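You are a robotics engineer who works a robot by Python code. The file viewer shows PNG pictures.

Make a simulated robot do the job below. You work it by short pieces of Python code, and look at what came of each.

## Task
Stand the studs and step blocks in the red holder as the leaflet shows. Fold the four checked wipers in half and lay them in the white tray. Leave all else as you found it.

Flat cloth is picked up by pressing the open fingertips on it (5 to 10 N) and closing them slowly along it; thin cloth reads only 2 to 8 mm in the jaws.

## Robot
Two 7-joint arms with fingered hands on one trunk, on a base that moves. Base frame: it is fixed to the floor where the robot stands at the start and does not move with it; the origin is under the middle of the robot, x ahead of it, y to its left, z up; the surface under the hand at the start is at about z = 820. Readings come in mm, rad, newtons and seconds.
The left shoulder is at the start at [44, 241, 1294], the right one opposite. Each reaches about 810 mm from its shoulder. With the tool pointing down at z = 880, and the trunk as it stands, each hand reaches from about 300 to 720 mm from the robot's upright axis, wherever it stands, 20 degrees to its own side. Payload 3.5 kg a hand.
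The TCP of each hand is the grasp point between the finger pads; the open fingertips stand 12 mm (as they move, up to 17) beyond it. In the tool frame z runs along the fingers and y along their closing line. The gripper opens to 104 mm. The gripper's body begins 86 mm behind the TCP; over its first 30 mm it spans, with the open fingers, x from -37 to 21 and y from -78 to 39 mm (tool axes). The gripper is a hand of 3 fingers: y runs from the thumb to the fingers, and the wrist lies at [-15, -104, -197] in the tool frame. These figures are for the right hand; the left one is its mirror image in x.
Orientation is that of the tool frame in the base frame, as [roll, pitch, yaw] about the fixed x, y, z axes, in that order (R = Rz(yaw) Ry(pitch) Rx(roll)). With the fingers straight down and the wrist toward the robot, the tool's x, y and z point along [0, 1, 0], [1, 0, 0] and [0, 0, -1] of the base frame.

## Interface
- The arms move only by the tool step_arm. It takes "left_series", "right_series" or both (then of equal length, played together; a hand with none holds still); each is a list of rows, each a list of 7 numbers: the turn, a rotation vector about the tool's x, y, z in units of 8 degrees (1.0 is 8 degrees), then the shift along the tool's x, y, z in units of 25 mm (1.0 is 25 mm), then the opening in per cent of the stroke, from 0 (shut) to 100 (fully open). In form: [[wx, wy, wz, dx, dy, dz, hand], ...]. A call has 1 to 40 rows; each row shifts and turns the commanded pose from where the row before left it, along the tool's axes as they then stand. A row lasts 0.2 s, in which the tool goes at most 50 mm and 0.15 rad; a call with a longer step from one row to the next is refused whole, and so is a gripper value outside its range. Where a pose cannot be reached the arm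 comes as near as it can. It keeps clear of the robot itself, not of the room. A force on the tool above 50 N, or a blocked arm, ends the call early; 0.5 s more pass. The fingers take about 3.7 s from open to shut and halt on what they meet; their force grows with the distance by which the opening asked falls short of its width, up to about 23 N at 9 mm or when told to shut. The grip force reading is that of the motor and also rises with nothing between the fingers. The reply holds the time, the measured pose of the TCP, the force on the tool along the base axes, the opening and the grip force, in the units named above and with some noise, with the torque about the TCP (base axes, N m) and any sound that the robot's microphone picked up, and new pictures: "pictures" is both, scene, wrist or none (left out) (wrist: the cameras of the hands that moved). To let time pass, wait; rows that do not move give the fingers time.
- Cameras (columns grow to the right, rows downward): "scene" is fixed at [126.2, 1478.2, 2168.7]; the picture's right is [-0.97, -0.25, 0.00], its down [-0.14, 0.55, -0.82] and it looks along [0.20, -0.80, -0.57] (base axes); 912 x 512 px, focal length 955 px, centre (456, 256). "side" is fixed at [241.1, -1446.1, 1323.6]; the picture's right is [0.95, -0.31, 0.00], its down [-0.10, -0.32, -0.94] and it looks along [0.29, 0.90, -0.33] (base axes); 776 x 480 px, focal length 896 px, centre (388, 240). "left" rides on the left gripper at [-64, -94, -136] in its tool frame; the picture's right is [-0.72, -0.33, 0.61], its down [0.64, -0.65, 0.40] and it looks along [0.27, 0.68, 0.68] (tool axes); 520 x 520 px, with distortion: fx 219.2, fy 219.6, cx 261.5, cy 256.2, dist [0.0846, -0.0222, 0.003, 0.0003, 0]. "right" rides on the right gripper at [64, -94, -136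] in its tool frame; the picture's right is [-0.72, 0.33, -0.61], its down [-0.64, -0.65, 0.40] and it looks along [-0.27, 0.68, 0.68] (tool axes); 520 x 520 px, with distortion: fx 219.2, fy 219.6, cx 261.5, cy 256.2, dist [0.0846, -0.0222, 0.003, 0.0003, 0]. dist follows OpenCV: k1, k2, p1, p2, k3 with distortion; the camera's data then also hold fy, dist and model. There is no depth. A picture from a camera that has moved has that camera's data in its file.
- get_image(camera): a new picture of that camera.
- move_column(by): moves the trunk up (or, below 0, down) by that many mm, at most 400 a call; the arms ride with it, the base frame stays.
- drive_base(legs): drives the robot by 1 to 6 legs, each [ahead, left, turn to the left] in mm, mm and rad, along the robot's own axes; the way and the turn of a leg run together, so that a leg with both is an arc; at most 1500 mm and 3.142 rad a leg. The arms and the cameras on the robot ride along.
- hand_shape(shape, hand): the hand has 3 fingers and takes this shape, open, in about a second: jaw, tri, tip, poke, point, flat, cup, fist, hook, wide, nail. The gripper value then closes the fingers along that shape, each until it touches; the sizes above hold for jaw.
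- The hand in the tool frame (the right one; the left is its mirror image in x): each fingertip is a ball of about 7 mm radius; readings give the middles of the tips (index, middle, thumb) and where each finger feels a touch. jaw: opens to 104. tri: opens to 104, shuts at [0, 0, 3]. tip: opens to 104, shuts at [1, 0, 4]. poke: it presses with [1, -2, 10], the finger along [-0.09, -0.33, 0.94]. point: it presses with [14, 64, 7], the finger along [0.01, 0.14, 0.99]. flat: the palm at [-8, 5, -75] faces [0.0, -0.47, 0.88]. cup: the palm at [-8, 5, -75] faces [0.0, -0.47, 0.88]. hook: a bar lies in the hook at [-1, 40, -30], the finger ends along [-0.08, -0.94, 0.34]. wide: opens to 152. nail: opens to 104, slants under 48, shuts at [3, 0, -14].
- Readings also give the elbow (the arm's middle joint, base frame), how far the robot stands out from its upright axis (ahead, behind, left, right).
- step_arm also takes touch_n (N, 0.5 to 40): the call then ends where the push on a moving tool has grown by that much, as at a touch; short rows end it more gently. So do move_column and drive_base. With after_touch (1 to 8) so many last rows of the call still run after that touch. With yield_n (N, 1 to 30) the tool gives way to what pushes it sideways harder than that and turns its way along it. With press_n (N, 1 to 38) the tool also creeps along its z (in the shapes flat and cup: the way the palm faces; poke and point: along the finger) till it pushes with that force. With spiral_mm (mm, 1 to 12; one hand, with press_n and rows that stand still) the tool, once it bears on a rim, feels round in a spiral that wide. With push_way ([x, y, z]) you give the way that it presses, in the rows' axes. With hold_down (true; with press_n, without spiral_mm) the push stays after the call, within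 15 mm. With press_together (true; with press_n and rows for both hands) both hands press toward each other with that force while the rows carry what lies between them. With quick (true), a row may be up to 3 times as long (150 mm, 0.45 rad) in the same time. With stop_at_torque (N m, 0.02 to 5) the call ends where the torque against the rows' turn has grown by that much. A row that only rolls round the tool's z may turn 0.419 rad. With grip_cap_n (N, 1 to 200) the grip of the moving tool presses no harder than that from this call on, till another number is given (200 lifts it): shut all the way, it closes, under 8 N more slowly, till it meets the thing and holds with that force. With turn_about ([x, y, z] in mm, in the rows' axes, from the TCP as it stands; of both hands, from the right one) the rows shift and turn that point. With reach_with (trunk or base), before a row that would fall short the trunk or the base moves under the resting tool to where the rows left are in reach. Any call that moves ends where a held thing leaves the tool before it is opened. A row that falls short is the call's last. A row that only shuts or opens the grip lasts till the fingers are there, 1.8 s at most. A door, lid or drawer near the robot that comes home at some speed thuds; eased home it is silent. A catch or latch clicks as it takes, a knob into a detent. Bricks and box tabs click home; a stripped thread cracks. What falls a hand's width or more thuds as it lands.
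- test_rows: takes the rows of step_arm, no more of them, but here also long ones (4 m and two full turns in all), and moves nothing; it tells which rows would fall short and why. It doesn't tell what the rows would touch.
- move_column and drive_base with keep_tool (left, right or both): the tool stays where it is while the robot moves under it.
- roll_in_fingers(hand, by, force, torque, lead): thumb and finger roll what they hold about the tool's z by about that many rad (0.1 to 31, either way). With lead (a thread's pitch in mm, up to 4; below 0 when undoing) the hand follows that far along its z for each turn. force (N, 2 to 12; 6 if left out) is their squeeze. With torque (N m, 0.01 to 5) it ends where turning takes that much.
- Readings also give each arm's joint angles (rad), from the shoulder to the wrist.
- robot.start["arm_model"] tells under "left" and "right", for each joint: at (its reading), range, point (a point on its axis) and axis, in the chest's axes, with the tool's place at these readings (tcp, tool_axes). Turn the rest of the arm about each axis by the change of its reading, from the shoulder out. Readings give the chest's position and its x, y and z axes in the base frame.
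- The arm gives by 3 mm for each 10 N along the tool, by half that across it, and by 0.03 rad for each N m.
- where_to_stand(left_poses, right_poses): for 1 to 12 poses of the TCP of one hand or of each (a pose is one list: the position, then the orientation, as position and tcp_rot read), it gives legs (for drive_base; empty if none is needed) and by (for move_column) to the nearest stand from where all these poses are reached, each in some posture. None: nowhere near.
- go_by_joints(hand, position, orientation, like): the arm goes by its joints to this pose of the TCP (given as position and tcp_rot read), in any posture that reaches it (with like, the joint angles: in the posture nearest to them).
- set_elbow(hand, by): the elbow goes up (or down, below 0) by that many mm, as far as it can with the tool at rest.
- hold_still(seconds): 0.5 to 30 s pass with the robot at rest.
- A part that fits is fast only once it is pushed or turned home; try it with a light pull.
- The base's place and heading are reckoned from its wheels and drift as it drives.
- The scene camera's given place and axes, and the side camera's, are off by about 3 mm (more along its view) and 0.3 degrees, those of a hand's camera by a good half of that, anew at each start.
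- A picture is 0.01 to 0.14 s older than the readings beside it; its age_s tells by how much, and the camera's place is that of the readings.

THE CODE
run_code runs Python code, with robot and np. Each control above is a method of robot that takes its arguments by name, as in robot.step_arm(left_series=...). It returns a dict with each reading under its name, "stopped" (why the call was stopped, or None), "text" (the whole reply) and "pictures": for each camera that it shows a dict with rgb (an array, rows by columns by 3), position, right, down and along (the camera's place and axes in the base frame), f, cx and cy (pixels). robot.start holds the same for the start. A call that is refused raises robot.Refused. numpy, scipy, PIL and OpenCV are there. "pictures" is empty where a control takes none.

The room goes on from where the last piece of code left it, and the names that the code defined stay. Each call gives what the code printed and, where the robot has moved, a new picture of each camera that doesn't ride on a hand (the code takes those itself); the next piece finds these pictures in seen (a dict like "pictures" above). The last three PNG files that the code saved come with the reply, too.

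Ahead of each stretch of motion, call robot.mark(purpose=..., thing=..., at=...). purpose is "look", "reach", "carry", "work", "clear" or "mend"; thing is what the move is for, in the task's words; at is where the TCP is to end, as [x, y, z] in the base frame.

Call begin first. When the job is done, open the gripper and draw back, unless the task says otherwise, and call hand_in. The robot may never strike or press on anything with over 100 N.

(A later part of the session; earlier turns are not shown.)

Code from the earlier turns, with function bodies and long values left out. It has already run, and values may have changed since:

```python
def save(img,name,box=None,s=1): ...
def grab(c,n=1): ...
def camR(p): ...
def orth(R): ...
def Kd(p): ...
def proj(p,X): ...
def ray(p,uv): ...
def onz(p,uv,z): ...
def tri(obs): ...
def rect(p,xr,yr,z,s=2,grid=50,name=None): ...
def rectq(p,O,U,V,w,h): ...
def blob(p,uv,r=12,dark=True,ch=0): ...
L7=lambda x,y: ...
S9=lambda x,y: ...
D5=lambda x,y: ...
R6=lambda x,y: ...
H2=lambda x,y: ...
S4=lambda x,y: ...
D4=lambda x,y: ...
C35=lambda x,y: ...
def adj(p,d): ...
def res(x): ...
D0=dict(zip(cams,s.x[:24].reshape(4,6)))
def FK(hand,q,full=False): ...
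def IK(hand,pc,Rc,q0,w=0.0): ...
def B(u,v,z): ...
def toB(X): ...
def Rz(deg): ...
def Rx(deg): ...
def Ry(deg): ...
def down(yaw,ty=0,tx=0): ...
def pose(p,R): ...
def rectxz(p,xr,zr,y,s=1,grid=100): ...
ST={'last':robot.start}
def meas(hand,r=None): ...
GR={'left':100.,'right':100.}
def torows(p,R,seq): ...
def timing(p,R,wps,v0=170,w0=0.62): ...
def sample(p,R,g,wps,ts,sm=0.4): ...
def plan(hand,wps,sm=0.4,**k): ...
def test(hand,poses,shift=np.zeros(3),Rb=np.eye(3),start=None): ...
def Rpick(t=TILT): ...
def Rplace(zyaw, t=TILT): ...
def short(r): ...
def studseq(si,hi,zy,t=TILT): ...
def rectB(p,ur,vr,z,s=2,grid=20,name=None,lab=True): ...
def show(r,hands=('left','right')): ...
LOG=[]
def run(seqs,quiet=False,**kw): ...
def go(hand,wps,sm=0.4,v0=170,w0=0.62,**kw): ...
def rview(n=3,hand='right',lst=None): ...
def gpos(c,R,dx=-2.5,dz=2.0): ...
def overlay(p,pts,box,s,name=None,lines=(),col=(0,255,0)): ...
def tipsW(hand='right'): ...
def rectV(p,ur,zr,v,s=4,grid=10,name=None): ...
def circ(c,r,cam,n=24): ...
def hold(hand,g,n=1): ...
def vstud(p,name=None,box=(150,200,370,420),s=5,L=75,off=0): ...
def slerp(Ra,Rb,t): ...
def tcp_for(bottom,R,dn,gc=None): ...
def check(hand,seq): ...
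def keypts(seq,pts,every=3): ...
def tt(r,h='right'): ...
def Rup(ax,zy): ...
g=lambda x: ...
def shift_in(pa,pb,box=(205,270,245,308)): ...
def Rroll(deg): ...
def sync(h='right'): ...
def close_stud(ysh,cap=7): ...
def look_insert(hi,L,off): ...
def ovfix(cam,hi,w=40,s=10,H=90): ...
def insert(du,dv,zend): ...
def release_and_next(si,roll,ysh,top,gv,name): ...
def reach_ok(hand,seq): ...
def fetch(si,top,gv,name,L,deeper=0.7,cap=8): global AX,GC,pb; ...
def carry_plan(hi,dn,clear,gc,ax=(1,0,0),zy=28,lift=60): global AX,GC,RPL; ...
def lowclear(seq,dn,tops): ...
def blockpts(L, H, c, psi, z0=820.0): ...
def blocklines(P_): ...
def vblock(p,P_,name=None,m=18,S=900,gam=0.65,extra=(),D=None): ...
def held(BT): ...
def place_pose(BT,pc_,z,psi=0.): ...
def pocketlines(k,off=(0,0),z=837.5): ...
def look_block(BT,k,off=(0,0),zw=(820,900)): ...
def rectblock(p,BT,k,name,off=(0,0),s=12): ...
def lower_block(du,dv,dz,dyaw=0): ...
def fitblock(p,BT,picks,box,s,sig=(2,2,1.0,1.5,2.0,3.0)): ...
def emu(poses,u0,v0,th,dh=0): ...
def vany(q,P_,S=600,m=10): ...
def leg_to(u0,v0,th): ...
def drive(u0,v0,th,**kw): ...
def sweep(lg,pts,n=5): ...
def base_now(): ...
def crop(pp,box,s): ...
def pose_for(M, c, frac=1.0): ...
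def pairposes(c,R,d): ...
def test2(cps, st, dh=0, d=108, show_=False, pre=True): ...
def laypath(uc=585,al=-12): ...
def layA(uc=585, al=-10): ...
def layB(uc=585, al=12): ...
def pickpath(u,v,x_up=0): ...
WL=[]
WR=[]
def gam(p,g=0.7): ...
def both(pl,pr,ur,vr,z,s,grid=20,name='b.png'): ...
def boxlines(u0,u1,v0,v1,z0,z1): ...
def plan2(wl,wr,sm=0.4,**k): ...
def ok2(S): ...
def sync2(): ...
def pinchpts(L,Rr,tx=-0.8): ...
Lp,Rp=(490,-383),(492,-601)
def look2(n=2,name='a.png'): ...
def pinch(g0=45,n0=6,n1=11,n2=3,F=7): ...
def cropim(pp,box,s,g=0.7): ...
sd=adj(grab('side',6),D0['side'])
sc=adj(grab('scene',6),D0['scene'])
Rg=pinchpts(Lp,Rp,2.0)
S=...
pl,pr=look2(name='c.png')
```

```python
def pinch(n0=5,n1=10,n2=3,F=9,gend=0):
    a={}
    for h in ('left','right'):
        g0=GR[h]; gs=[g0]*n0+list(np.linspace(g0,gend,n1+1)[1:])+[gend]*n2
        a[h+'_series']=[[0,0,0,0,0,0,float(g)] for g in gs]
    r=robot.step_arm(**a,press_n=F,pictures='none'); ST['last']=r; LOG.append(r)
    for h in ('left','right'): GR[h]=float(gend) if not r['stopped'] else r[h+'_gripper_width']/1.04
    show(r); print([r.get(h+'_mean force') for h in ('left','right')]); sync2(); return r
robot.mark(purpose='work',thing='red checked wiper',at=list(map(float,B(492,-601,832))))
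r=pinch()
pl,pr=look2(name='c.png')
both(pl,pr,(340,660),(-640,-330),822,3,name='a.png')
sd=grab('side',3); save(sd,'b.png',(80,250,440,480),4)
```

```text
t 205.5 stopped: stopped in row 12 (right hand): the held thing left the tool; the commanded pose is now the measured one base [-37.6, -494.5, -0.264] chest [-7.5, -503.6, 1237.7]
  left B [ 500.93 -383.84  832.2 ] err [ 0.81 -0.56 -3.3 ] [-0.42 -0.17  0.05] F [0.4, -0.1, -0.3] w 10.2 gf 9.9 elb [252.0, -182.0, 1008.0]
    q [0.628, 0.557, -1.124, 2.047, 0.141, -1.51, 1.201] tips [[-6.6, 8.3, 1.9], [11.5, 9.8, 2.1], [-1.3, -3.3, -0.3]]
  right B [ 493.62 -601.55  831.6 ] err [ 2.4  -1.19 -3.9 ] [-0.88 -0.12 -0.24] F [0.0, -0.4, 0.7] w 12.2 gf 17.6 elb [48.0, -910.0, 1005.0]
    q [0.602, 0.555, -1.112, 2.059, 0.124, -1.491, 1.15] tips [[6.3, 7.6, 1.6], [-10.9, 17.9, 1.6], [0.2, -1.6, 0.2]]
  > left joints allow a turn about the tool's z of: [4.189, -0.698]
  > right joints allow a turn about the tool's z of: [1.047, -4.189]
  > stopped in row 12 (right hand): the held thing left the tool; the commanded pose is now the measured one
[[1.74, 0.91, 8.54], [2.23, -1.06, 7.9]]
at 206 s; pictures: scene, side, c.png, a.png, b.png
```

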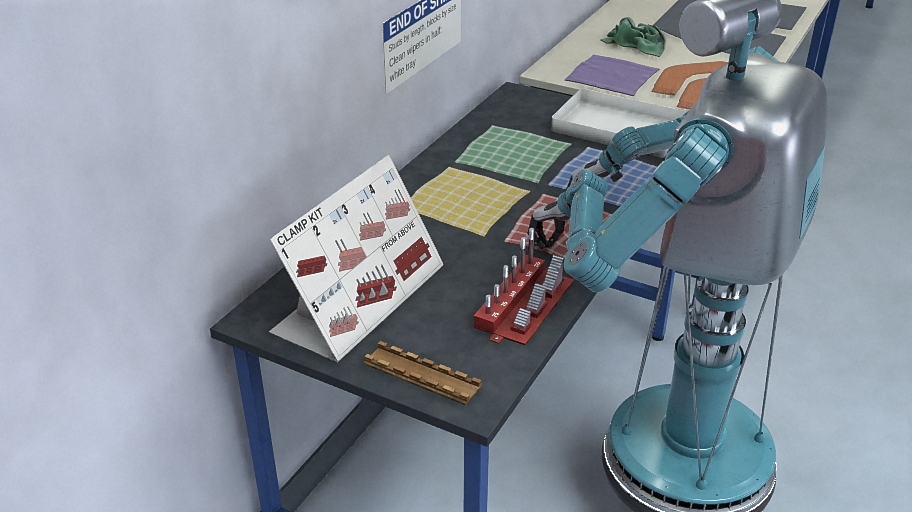

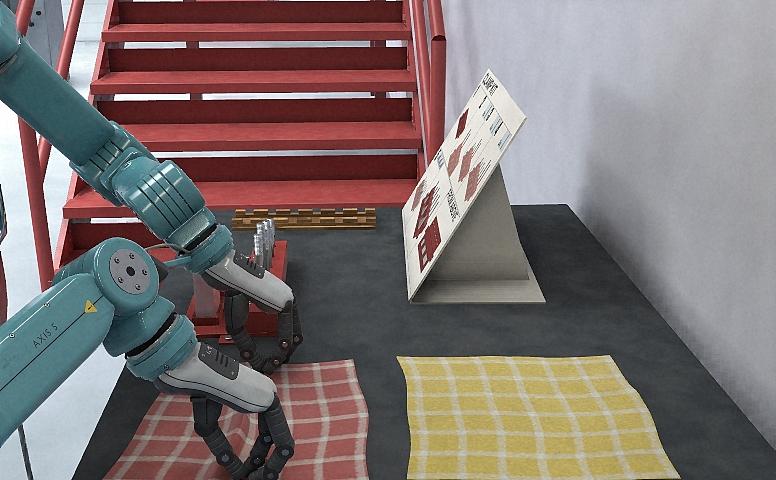

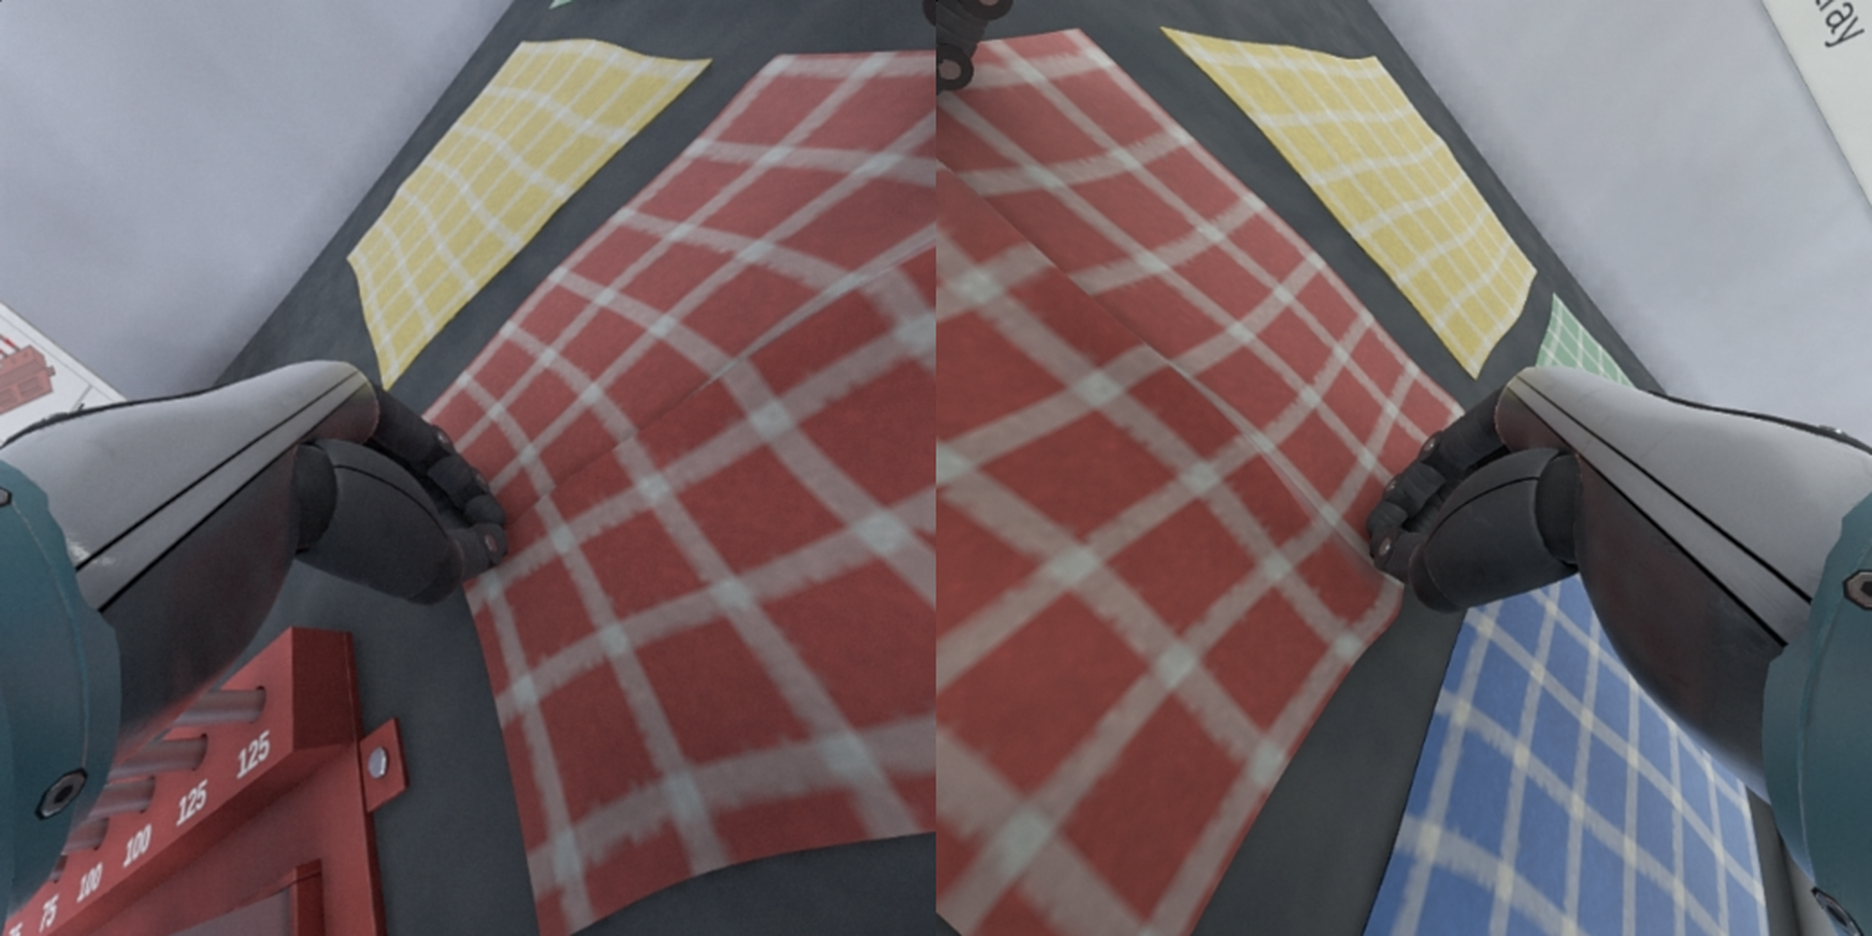

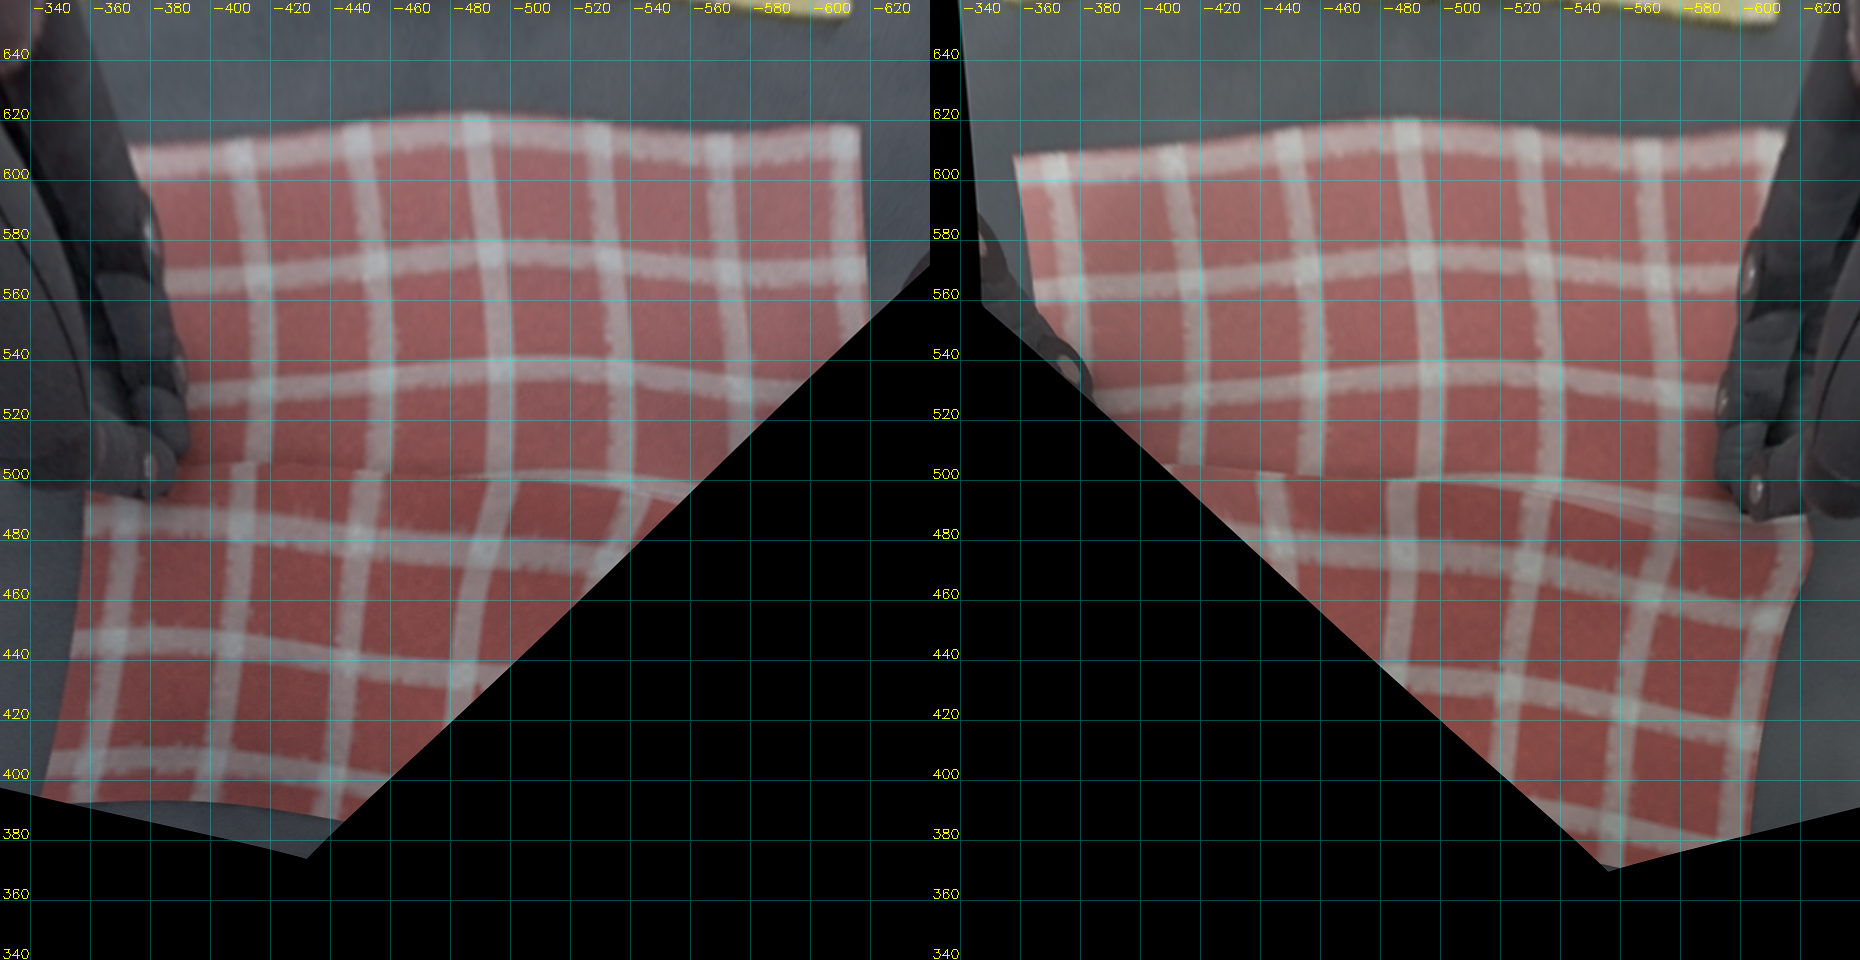

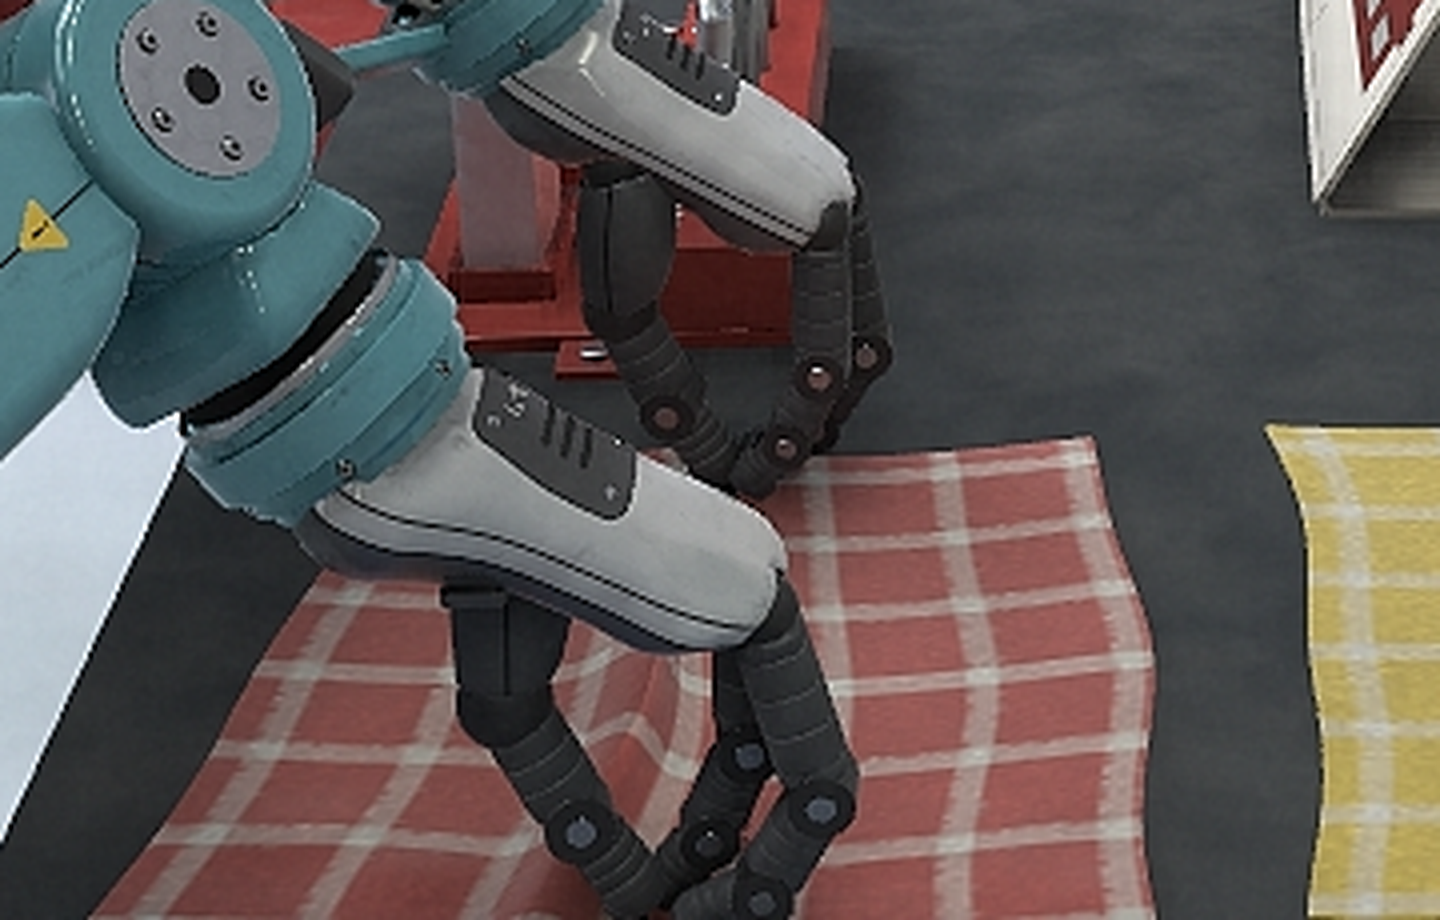

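```python
pl=rview(6,'left',WL); pr=rview(6,'right',WR)
save(np.hstack([cropim(pl,(235,255,325,355),10,0.55),cropim(pr,(200,255,290,355),10,0.55)]),'a.png')
sd=gam(adj(grab('side',8),D0['side']),0.6)
save(np.vstack([overlay(sd,[],(215,335,305,385),18),overlay(sd,[],(200,440,290,480),18)]),'b.png')
sc=gam(adj(grab('scene',8),D0['scene']),0.6); save(sc,'c.png',(510,210,580,265),20)
print({h:[toB(x).round(1).tolist() for x in tipsW(h)] for h in ('left','right')})
```

```text
{'left': [[509.2, -390.4, 830.1], [510.6, -372.3, 829.8], [497.6, -385.2, 832.6]], 'right': [[501.1, -595.2, 829.8], [511.6, -612.2, 829.7], [492.0, -601.4, 831.4]]}
at 206 s; pictures: a.png, b.png, c.png
```

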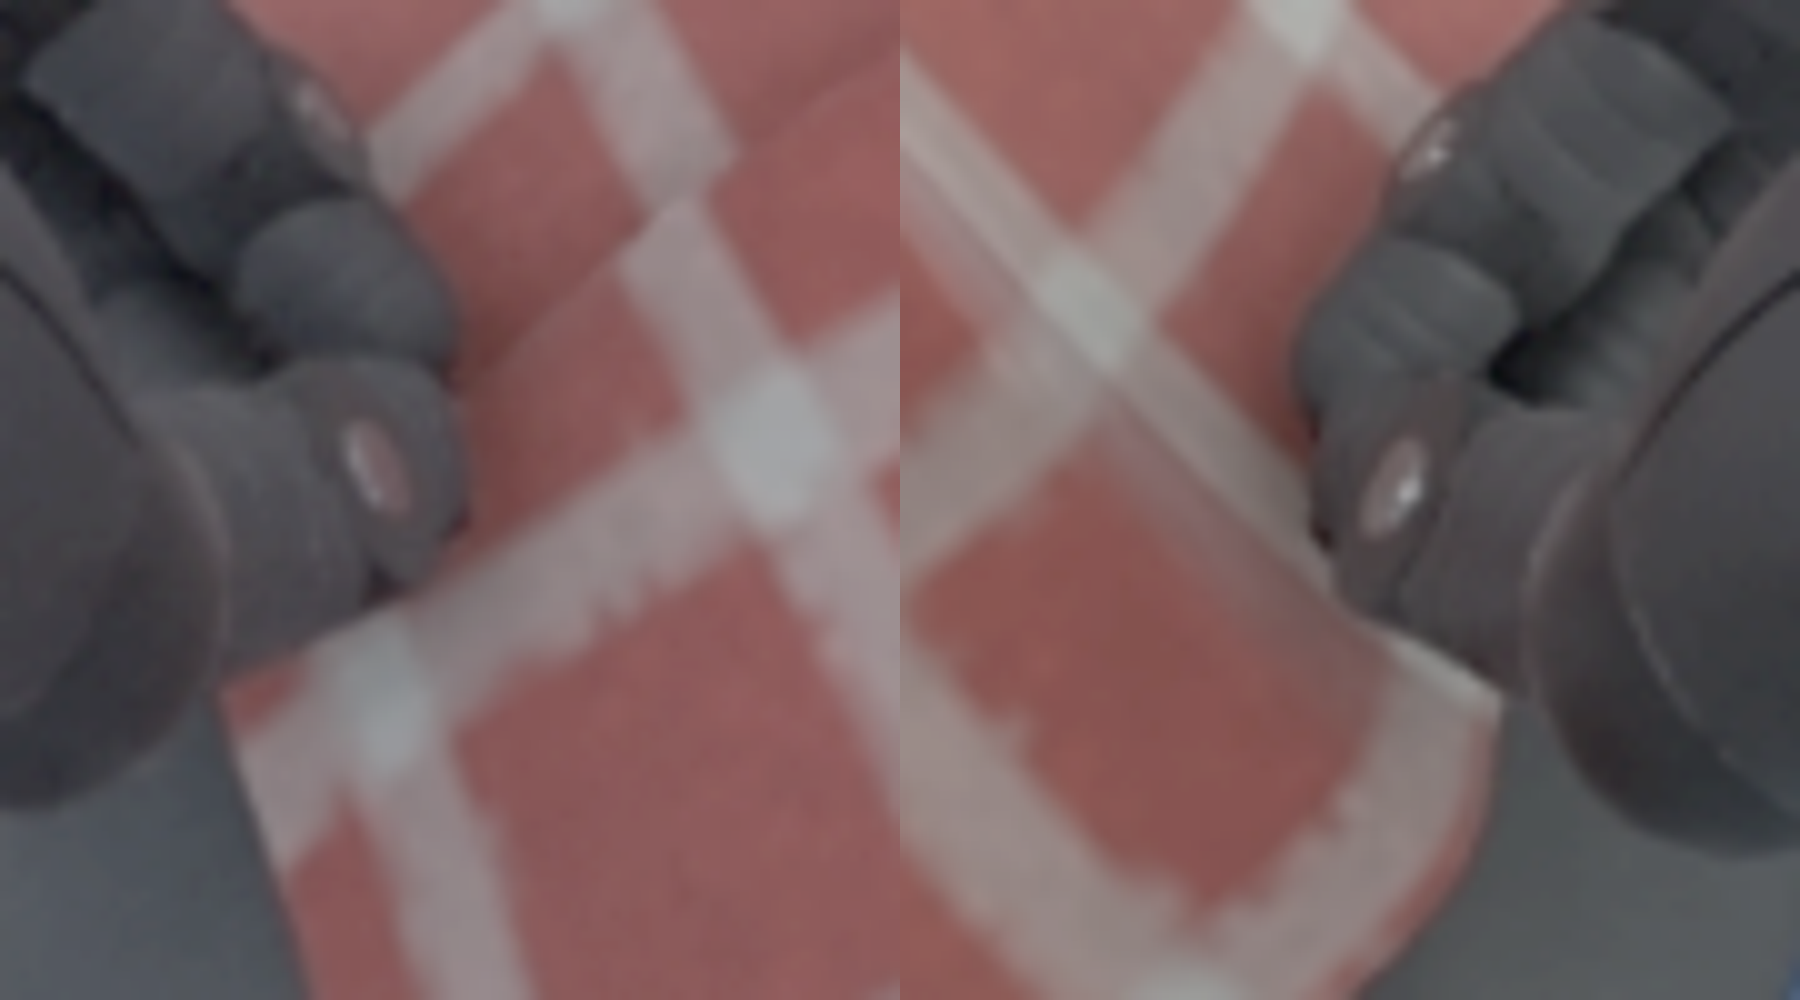

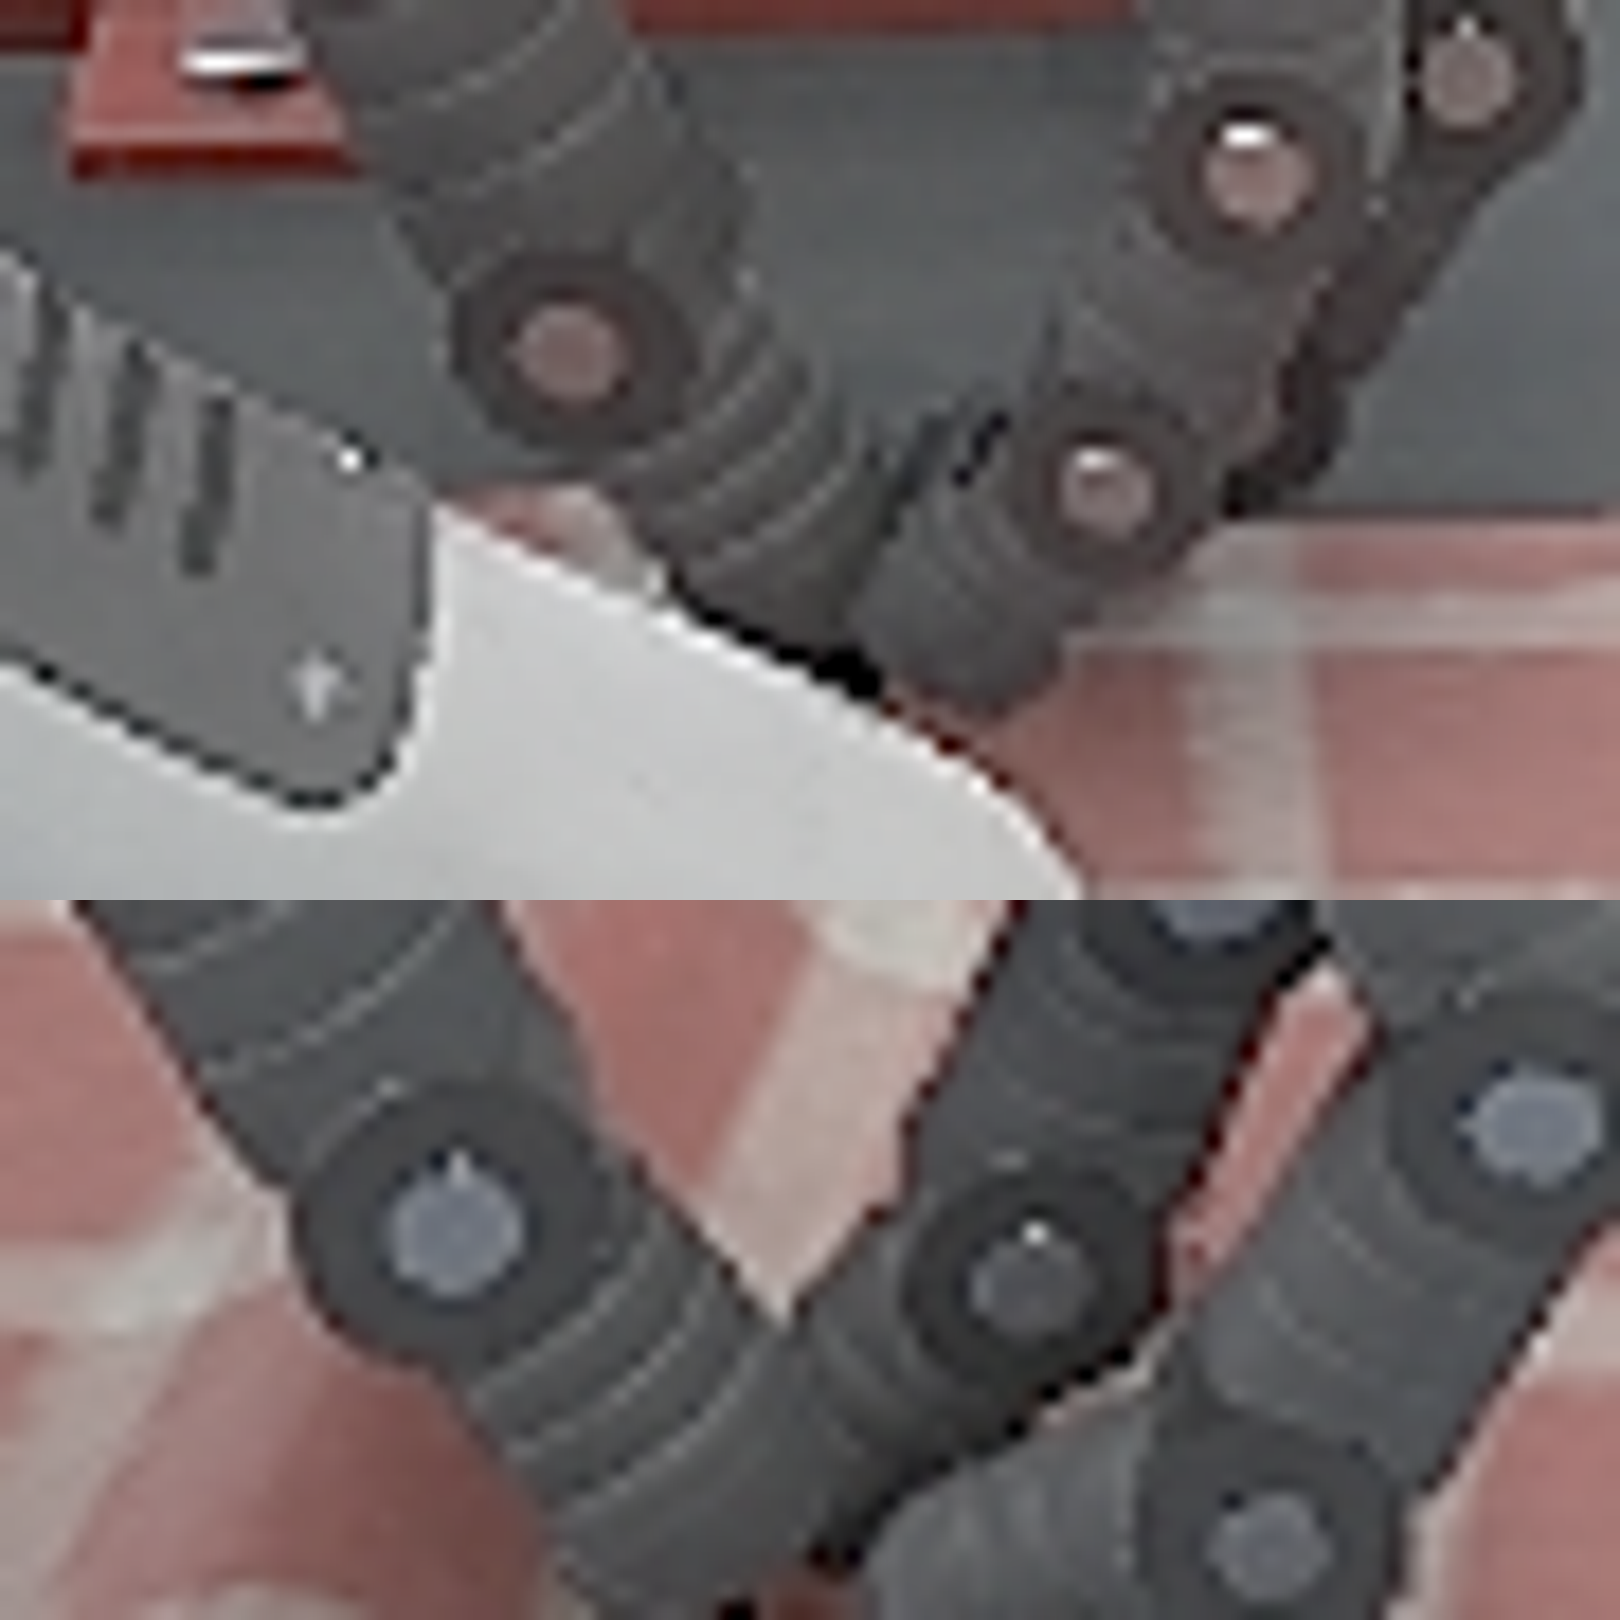

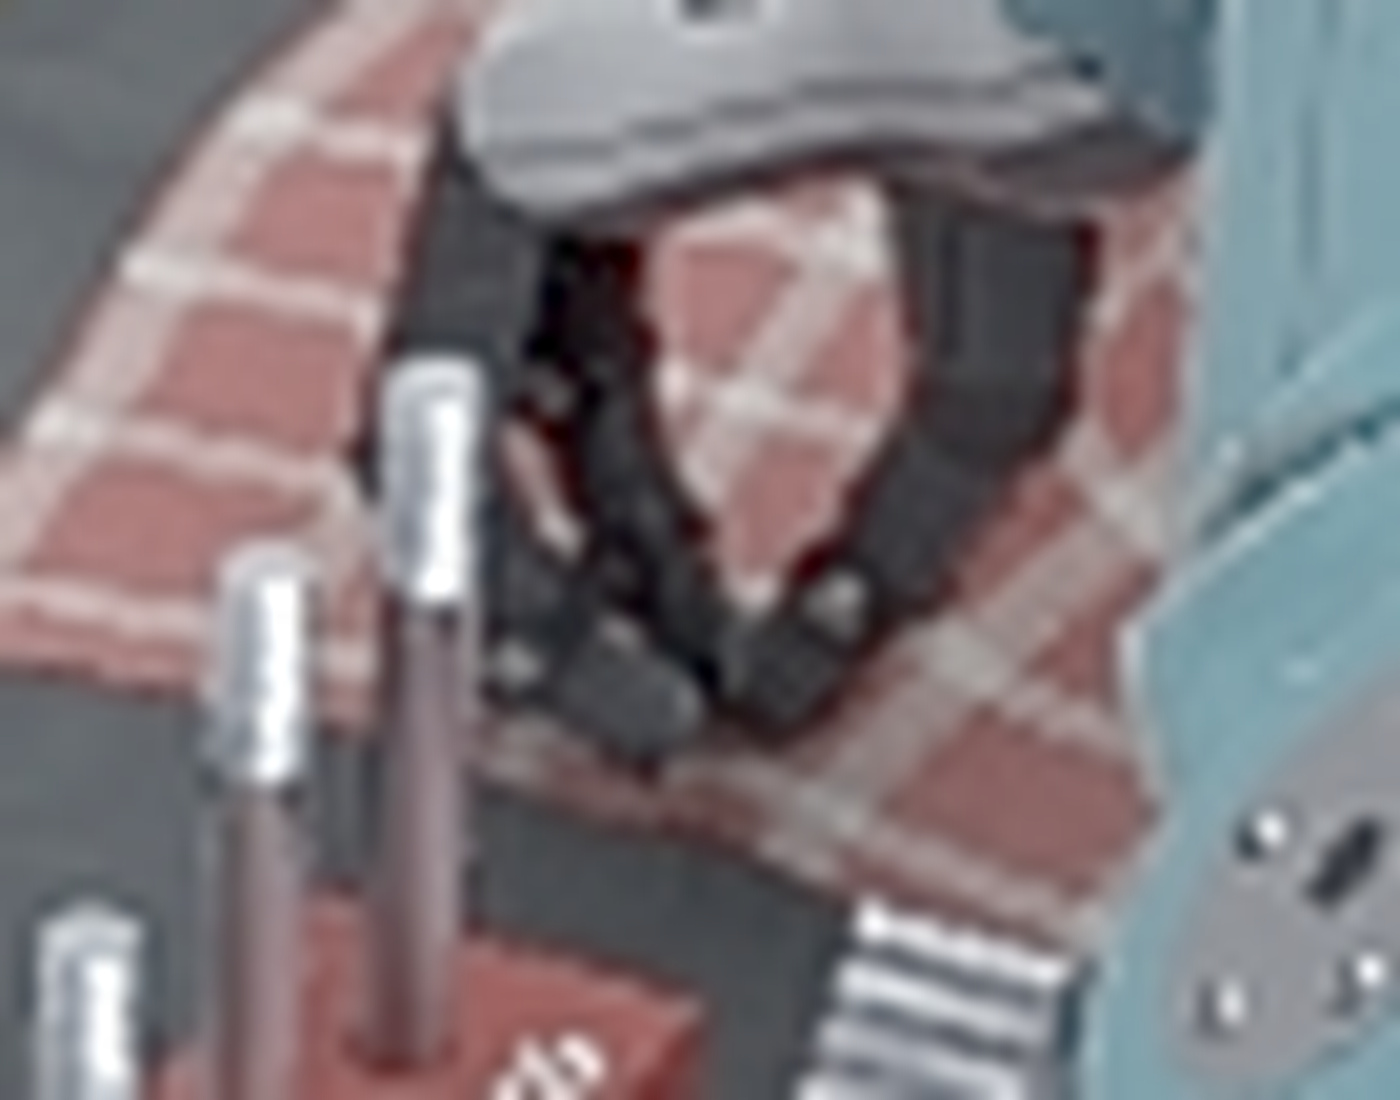

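```python
s_=robot.start['pictures']['side']; sa=adj(s_,D0['side'])
for h in ('left','right'): print(h,robot.start[h+'_position'],robot.start[h+'_tcp_rot'],proj(sa,np.array(robot.start[h+'_position'])))
save(gam(s_,0.6),'a.png',None,2)
m=proj(sa,np.array(robot.start['right_position'])).astype(int)
save(gam(s_,0.55),'b.png',(m[0]-80,m[1]-90,m[0]+80,m[1]+25),11)
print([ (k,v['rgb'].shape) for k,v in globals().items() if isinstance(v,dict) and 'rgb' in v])
print(robot.start['text'][:6000])
```

```text
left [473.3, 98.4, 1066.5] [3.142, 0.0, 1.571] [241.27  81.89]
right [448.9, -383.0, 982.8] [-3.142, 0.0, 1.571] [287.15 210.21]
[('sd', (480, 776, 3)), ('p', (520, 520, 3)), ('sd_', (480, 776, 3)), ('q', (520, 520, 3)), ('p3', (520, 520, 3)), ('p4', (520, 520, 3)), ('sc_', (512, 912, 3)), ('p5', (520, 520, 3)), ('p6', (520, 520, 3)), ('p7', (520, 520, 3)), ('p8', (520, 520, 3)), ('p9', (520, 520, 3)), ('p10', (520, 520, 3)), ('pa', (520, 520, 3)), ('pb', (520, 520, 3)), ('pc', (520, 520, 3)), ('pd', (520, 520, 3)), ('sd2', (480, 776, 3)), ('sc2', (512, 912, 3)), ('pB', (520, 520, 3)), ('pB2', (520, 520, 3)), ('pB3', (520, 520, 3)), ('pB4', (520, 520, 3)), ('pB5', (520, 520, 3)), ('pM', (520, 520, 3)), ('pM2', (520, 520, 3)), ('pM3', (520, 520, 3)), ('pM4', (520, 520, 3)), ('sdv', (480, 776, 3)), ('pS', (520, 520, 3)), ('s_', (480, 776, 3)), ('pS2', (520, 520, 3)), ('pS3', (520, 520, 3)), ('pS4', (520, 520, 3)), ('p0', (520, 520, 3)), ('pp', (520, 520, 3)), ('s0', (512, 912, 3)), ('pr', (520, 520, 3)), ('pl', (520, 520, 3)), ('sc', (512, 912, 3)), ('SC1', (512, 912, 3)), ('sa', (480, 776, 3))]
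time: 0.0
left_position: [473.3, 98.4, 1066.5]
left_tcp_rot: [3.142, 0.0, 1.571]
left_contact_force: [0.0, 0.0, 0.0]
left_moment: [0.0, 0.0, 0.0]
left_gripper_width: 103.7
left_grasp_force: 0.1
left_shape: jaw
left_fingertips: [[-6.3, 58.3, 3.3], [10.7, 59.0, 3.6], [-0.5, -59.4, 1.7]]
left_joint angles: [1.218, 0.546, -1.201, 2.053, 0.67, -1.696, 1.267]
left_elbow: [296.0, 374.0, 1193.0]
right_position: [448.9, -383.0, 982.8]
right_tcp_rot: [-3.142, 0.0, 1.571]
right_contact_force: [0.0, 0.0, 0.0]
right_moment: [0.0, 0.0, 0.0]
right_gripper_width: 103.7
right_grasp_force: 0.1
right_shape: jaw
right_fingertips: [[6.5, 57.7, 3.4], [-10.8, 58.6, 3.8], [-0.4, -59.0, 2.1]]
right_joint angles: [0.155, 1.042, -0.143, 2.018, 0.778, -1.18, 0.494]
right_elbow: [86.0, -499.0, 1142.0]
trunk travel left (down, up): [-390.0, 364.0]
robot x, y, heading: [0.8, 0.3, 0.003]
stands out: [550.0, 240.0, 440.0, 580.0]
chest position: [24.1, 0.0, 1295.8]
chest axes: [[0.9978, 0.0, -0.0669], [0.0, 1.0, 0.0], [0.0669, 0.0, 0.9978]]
at 206 s; pictures: a.png, b.png
```

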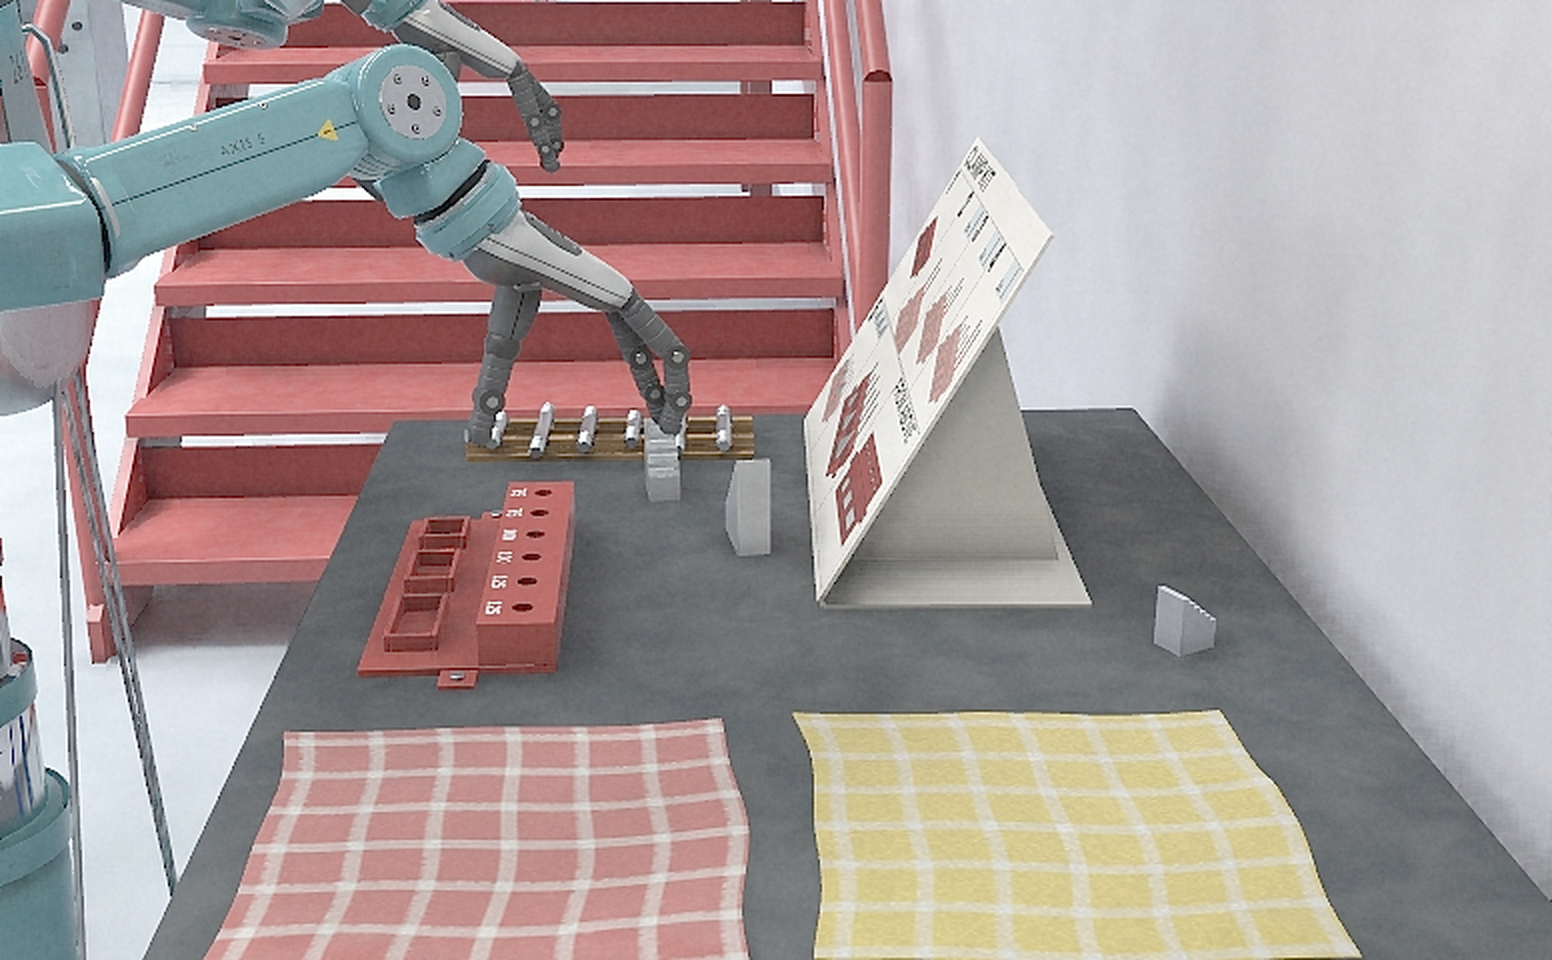

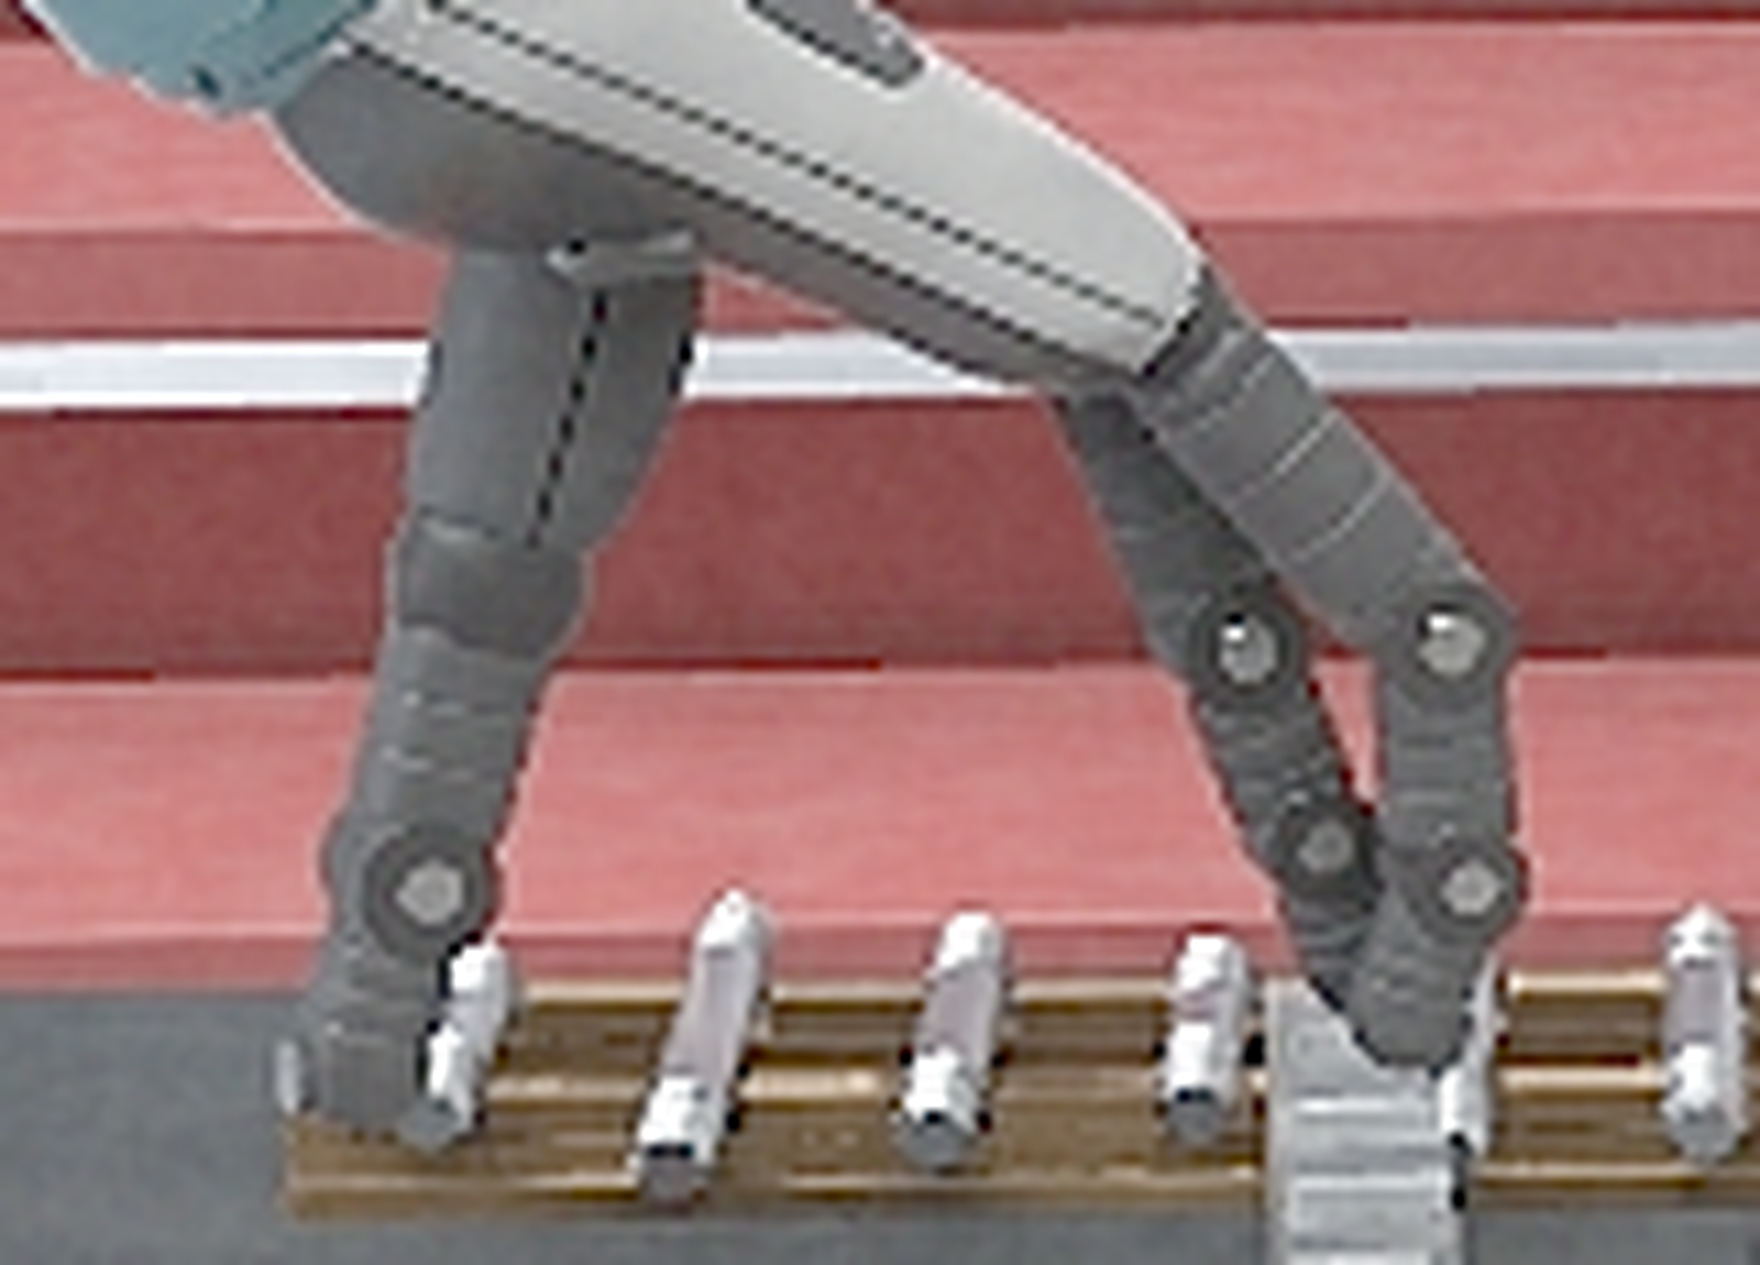

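```python
sync2()
Rg=pinchpts(Lp,Rp,0.3)
robot.mark(purpose='mend',thing='red checked wiper',at=list(map(float,B(488,-601,833))))
S=plan2([(B(501,-383.5,846),Rg,14,40,0.4),(B(501,-383.5,846),Rg,55,40,2.2),(B(501,-383.5,837),Rg,58,40,0.4)],
        [(B(493,-601,846),Rg,16,40,0.4),(B(488,-601,846),Rg,76,40,2.2),(B(487,-601,837),Rg,85,40,0.4)],sm=0.2)
r=run(S)
pl0=rview(2,'left',WL); pr0=rview(2,'right',WR)
r=pinch(n0=4,n1=5,n2=1,F=6,gend=100)
pl,pr=look2(name='c.png')
both(pl0,pr0,(340,660),(-640,-330),822,3,name='a.png')
both(pl,pr,(340,660),(-640,-330),822,3,name='b.png')
print({h:[toB(x).round(1).tolist() for x in tipsW(h)] for h in ('left','right')})
```

```text
t 211.7 stopped: None base [-37.5, -494.5, -0.264] chest [-7.4, -503.6, 1237.9]
  left B [ 501.08 -384.01  837.  ] err [-0.05 -0.51  0.  ] [ 0.19 -0.23  0.16] F [0.7, 0.0, 0.4] w 57.6 gf 0.0 elb [251.0, -181.0, 1008.0]
    q [0.623, 0.56, -1.122, 2.066, 0.12, -1.517, 1.204] tips [[-6.0, 37.2, 4.1], [10.9, 36.9, 4.0], [0.1, -37.5, 3.1]]
  right B [ 486.08 -601.12  836.8 ] err [-0.92  0.11 -0.2 ] [ 0.48  0.28 -0.25] F [-0.1, -0.1, 0.4] w 87.0 gf 0.1 elb [43.0, -911.0, 1004.0]
    q [0.585, 0.562, -1.107, 2.1, 0.11, -1.51, 1.157] tips [[6.1, 51.7, 3.5], [-11.2, 50.9, 4.6], [-0.5, -51.4, 3.1]]
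  > left joints allow a turn about the tool's z of: [4.189, -0.698]
  > right joints allow a turn about the tool's z of: [0.698, -4.189]
t 215.7 stopped: None base [-37.5, -494.5, -0.264] chest [-8.0, -503.5, 1238.0]
  left B [ 503.77 -384.04  830.3 ] err [ 2.55 -1.21 -6.7 ] [-0.68 -0.23  0.1 ] F [3.5, -0.5, 6.5] w 99.5 gf 0.1 elb [248.0, -181.0, 1006.0]
    q [0.611, 0.559, -1.129, 2.046, 0.091, -1.485, 1.208] tips [[-6.4, 59.1, 2.7], [11.6, 63.0, 3.5], [0.0, -60.1, 1.4]]
  right B [ 486.7  -600.34  831.4 ] err [-0.12  0.71 -5.6 ] [-0.39  0.11  0.1 ] F [-0.3, -0.1, 4.2] w 103.7 gf 0.0 elb [41.0, -909.0, 1001.0]
    q [0.574, 0.557, -1.117, 2.084, 0.075, -1.496, 1.168] tips [[5.9, 59.6, 2.2], [-10.7, 63.1, 2.6], [-0.3, -60.2, 1.5]]
  > left joints allow a turn about the tool's z of: [4.189, -1.047]
  > right joints allow a turn about the tool's z of: [1.047, -4.189]
[[-1.0, 0.51, 4.62], [-1.91, -0.06, 4.85]]
{'left': [[562.9, -390.0, 828.0], [566.7, -372.0, 827.2], [443.7, -384.5, 828.5]], 'right': [[546.3, -594.0, 829.3], [549.9, -610.6, 828.9], [426.5, -601.1, 829.8]]}
at 216 s; pictures: scene, side, c.png, a.png, b.png
```

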